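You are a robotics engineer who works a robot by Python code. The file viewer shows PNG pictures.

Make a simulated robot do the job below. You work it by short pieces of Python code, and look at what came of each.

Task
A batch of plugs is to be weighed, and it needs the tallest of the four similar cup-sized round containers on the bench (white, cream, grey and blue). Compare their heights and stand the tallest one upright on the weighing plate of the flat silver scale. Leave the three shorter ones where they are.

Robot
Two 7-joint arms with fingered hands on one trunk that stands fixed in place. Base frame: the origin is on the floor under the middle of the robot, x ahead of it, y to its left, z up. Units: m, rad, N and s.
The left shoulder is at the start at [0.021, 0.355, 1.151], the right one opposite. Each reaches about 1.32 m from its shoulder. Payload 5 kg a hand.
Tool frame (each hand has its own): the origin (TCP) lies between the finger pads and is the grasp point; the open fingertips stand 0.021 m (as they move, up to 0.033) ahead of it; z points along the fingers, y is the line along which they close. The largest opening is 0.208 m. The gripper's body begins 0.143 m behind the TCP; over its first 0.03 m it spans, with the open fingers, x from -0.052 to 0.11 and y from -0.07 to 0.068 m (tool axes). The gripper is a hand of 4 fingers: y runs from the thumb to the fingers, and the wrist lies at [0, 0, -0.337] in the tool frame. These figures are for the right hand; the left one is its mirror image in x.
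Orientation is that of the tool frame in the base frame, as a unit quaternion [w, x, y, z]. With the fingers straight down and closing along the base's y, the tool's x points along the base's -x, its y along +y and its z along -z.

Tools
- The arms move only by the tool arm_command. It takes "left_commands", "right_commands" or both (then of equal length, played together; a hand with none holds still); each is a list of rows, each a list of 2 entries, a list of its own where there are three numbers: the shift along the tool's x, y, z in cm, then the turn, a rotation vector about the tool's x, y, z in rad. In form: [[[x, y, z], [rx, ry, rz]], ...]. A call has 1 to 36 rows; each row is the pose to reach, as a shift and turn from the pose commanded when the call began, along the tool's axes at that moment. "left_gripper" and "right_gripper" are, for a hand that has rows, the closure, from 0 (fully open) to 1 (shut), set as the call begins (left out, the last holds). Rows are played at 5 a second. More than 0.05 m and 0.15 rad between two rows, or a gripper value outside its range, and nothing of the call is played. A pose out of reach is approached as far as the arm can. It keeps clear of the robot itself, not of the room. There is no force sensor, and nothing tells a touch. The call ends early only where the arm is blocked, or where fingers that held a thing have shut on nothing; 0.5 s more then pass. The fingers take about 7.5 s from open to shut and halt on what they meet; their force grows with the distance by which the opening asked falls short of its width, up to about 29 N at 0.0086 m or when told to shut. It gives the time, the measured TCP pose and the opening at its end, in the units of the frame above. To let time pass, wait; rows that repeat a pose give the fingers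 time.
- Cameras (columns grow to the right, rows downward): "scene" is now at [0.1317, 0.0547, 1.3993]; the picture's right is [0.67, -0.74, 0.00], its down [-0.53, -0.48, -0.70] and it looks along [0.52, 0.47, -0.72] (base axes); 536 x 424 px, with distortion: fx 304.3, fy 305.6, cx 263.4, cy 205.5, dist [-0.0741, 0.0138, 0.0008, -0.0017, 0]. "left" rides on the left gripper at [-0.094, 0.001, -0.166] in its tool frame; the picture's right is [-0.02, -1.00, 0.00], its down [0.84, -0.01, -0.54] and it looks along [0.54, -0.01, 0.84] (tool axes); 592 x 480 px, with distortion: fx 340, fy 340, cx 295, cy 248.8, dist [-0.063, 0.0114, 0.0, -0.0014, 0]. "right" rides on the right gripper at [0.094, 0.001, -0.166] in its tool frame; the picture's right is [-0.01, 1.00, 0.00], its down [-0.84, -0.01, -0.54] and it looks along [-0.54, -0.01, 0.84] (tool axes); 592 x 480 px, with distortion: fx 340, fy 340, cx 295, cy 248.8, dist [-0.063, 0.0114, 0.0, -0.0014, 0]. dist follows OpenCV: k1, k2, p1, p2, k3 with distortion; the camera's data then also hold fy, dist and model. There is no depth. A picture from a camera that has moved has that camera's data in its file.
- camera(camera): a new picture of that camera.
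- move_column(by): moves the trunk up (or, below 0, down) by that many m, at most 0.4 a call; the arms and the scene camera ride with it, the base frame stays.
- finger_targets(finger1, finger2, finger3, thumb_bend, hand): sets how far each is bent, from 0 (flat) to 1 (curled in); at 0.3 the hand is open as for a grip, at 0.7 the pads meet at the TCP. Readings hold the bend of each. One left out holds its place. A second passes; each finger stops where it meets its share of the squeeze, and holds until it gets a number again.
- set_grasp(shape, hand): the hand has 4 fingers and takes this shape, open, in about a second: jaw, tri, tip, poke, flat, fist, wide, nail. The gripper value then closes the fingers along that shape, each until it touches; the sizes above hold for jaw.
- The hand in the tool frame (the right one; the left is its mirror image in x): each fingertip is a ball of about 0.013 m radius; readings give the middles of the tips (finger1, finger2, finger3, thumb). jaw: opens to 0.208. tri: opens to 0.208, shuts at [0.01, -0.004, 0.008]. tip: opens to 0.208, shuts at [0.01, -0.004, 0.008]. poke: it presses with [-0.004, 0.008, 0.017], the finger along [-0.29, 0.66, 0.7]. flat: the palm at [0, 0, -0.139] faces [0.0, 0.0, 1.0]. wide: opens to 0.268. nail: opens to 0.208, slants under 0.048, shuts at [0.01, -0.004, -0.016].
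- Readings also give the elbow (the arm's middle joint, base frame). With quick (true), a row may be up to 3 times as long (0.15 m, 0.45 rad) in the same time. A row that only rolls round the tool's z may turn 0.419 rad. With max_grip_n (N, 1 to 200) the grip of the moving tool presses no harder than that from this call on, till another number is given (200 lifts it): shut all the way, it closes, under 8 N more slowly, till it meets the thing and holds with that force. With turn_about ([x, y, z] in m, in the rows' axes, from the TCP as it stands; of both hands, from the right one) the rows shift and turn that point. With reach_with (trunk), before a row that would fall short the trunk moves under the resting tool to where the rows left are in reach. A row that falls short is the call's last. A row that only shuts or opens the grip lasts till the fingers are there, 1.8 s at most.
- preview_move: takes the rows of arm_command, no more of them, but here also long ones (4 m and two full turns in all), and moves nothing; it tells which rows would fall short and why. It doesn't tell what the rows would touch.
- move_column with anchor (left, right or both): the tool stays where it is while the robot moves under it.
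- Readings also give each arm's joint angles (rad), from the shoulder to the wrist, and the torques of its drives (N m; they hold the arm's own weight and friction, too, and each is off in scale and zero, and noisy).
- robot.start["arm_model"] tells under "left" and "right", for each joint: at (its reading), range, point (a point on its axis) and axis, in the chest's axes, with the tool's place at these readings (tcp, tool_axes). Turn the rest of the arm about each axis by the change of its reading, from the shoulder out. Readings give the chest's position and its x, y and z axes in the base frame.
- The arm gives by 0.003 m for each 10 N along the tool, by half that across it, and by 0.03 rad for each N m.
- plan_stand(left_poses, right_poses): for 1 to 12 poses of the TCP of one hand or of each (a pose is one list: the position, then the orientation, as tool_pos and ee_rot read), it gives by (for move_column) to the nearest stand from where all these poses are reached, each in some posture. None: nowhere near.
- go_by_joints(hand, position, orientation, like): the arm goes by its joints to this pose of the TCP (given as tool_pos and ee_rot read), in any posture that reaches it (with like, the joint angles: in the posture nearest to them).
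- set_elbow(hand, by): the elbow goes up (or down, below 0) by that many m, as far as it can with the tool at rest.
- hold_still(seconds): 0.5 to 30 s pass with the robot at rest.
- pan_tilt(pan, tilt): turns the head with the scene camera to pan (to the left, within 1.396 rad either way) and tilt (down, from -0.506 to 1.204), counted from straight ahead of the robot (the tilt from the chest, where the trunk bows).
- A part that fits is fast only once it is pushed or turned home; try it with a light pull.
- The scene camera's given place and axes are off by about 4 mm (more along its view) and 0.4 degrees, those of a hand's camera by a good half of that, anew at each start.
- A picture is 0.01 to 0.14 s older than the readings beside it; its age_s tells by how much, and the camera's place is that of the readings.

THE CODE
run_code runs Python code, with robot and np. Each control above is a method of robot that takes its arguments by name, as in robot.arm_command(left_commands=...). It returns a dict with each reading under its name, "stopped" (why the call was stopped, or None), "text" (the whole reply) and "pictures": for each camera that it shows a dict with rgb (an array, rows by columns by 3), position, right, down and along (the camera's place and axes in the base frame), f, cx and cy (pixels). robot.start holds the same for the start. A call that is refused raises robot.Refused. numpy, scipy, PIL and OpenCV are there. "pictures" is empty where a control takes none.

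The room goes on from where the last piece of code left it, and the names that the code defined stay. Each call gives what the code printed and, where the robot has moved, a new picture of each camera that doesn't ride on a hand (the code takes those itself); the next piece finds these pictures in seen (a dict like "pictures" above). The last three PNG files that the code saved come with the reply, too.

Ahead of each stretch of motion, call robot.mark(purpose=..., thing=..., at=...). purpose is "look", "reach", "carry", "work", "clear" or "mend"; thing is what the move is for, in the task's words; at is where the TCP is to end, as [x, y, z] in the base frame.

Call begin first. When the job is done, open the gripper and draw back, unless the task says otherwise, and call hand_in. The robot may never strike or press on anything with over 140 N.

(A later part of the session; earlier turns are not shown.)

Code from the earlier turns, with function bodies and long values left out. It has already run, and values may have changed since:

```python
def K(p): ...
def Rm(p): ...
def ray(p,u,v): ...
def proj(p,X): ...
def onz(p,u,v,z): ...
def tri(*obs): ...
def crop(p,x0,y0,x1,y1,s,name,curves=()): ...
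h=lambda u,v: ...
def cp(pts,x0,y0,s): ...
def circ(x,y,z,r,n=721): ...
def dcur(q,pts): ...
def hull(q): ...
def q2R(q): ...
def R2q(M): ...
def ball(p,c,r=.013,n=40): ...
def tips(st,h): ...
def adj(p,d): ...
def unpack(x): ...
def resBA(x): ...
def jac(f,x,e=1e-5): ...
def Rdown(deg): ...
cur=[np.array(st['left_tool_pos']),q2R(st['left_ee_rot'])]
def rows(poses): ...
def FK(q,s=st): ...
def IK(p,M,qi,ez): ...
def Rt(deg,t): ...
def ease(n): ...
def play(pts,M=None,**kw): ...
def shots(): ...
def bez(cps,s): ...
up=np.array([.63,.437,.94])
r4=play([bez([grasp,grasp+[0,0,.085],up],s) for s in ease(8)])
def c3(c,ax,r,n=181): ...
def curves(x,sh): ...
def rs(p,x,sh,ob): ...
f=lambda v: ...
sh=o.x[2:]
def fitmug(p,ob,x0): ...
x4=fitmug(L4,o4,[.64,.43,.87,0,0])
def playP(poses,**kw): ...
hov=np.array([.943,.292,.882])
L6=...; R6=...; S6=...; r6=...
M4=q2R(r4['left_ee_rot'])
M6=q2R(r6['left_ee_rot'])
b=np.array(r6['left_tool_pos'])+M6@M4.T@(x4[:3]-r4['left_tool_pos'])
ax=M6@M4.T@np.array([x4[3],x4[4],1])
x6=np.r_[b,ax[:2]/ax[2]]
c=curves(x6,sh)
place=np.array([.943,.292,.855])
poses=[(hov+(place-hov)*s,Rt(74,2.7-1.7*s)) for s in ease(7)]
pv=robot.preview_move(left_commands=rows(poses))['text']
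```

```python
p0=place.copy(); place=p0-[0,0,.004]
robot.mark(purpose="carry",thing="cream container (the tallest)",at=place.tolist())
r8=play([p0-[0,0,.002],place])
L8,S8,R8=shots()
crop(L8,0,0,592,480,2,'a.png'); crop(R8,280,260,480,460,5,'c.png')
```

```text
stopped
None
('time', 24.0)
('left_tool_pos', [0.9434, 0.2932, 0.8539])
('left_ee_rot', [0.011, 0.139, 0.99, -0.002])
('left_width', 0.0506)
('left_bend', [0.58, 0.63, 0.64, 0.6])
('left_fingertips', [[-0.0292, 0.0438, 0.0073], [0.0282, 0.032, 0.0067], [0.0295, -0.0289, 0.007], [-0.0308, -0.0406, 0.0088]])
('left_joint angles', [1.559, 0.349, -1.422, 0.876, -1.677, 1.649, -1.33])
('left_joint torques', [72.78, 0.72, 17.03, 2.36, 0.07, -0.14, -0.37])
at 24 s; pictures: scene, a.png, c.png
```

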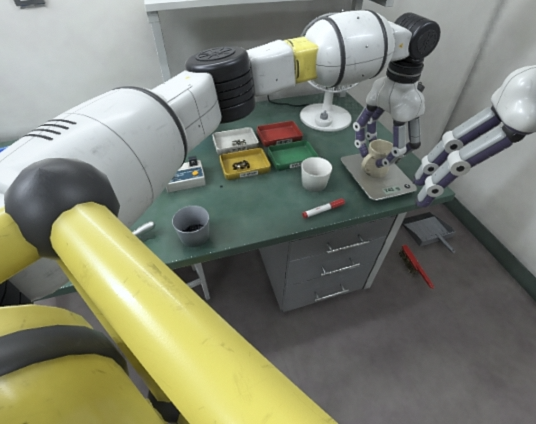

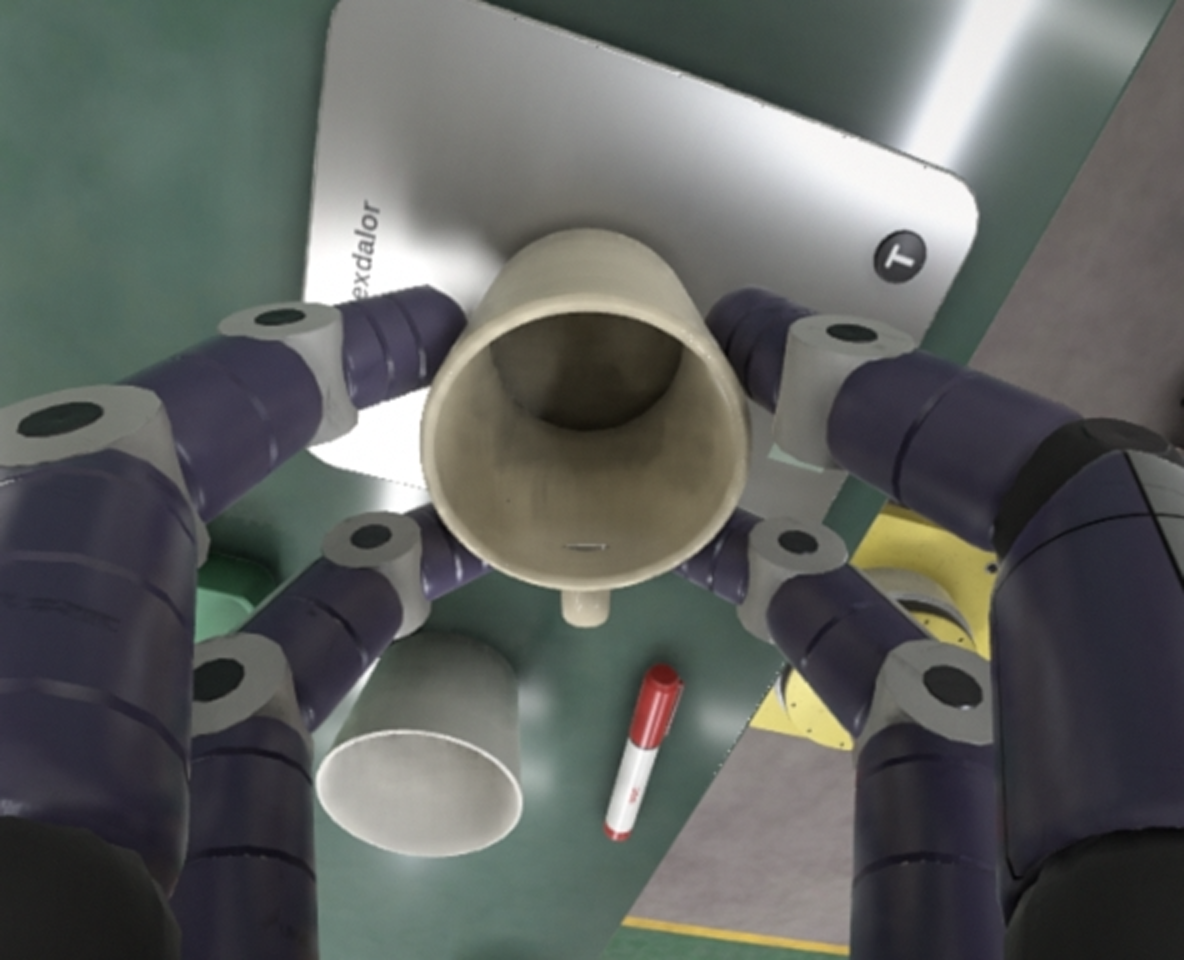

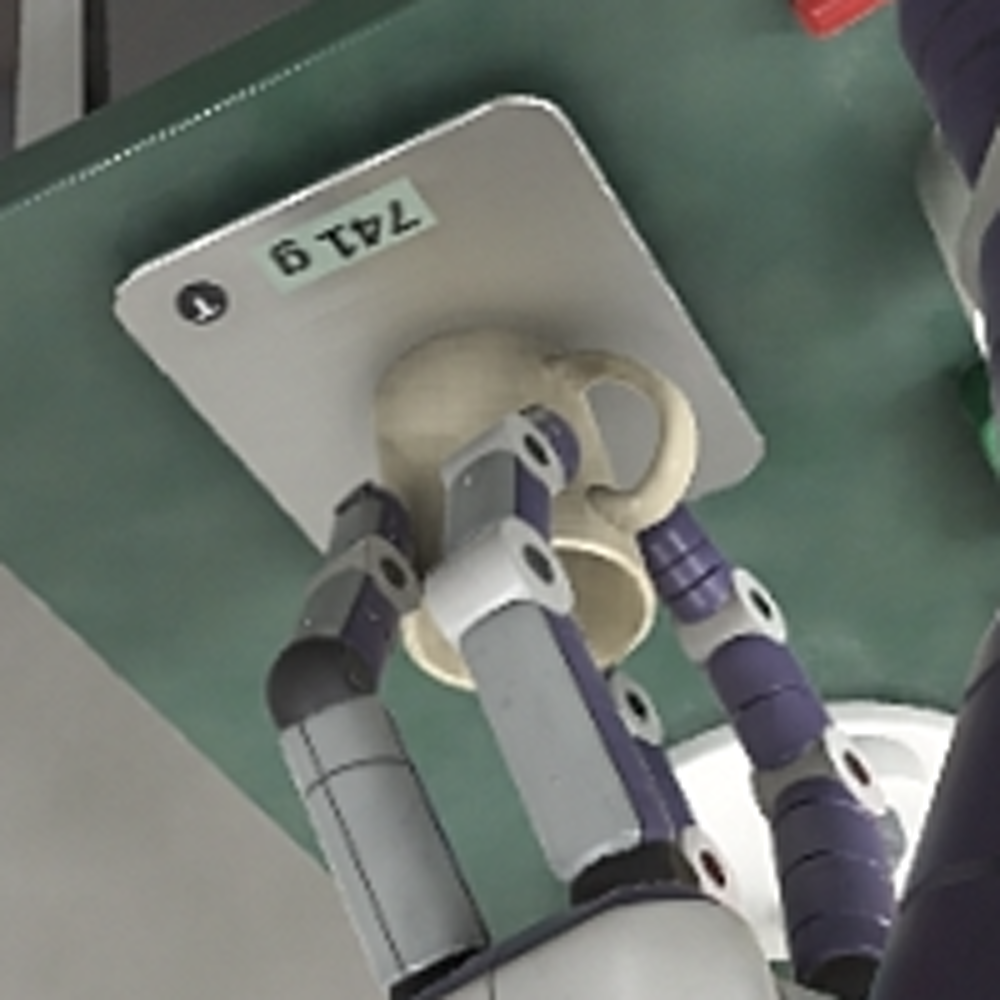

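```python
away=np.array([.87,.335,1.01])
pts=[bez([place,place+[0,0,.07],place+[-.005,0,.12],away],s) for s in ease(13)]
pv=robot.preview_move(left_commands=rows([(p,cur[1]) for p in pts]))['text']; print(pv)
robot.mark(purpose="clear",thing="cream container (the tallest)",at=away.tolist())
r9=play([place],left_gripper=0.45)
if 'every row is in reach' in pv and r9['left_width']>.095:
    r10=play(pts,left_gripper=0.0)
L9,S9,R9=shots()
crop(L9,0,0,592,480,2,'a.png'); crop(S9,110,40,470,290,3,'b.png'); crop(R9,280,260,480,460,5,'c.png')
```

```text
every row is in reach
left fingertips at the last pose, as now bent (base frame): [[0.91, 0.369, 1.002], [0.851, 0.374, 1.002], [0.834, 0.315, 1.002], [0.889, 0.288, 1.002]]
stopped
None
('time', 25.1)
('left_tool_pos', [0.9429, 0.2924, 0.8501])
('left_ee_rot', [0.01, 0.139, 0.99, -0.001])
('left_width', 0.1163)
('left_bend', [0.47, 0.48, 0.48, 0.48])
('left_fingertips', [[-0.0285, 0.0722, 0.0081], [0.0297, 0.0707, 0.0079], [0.0292, -0.0703, 0.0073], [-0.0305, -0.0696, 0.0092]])
('left_joint angles', [1.557, 0.349, -1.424, 0.876, -1.677, 1.649, -1.33])
('left_joint torques', [76.96, 2.73, 19.21, 2.19, -0.06, -0.14, -0.42])
stopped
None
('time', 28.2)
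('left_tool_pos', [0.8699, 0.3352, 1.0101])
('left_ee_rot', [0.011, 0.139, 0.99, 0.0])
('left_width', 0.2079)
('left_bend', [0.3, 0.3, 0.3, 0.3])
('left_fingertips', [[-0.0291, 0.1169, 0.0087], [0.0288, 0.1171, 0.0078], [0.0288, -0.1171, 0.0082], [-0.0286, -0.1161, 0.0076]])
('left_joint angles', [1.712, 0.515, -1.393, 1.136, -1.571, 1.826, -1.22])
('left_joint torques', [69.38, -0.8, 23.51, 0.12, 0.16, 0.02, -0.53])
at 28 s; pictures: scene, a.png, b.png, c.png
```

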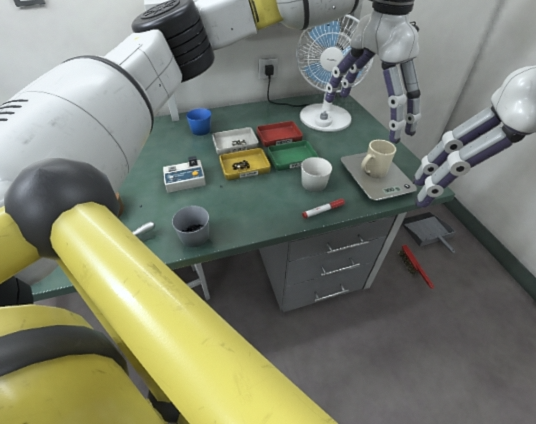

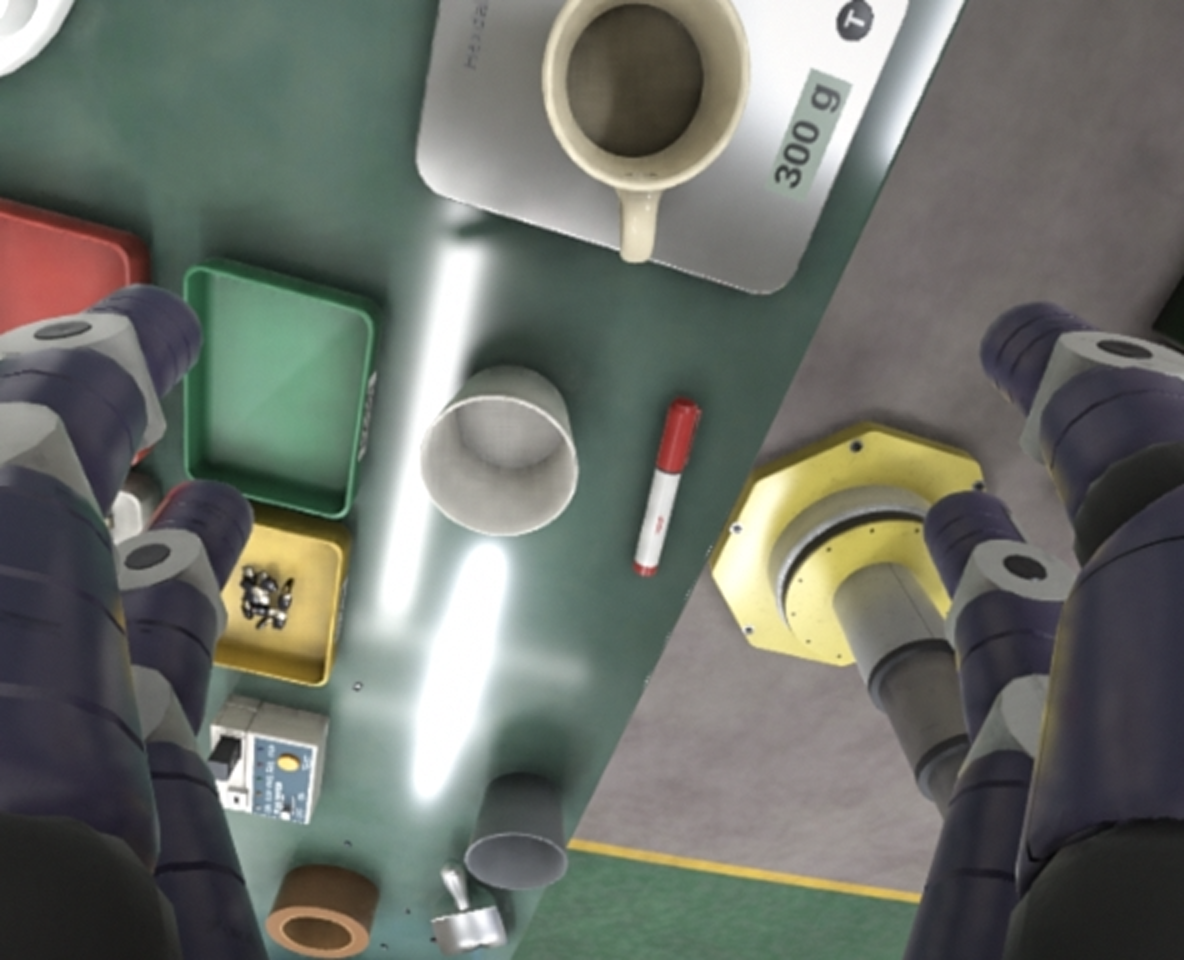

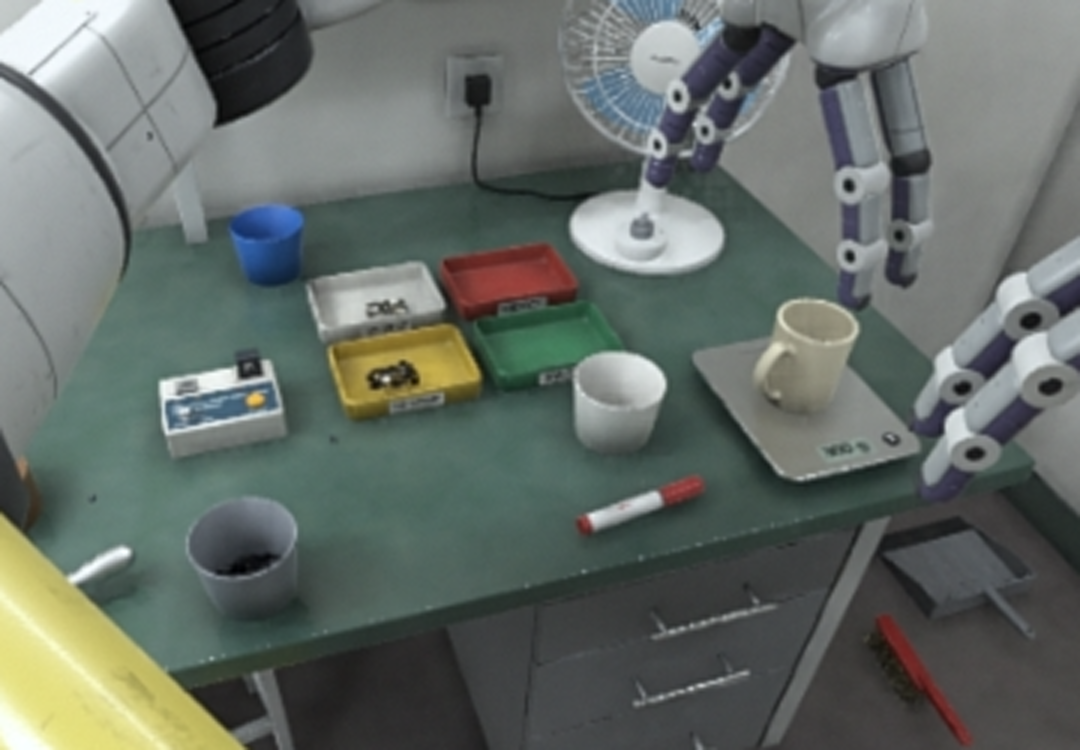

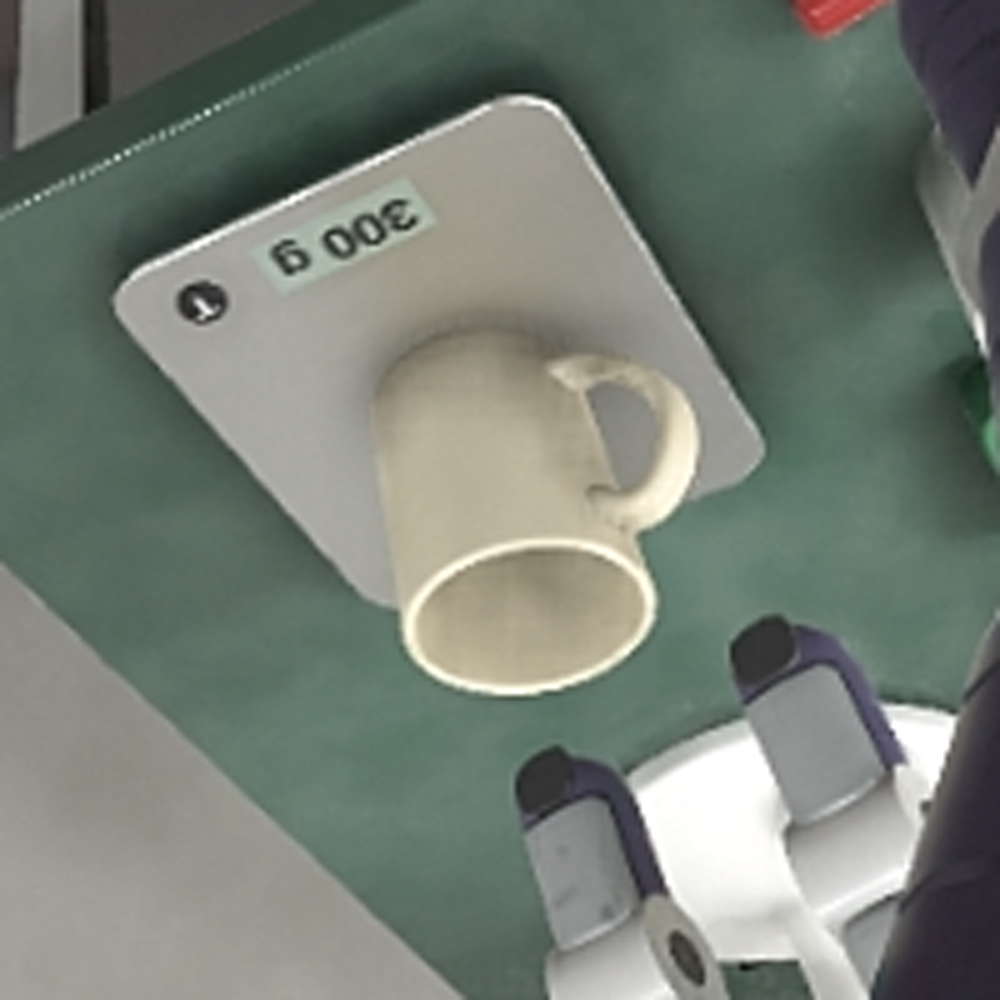

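Request:
hand_in()

```text
Handed in.
```

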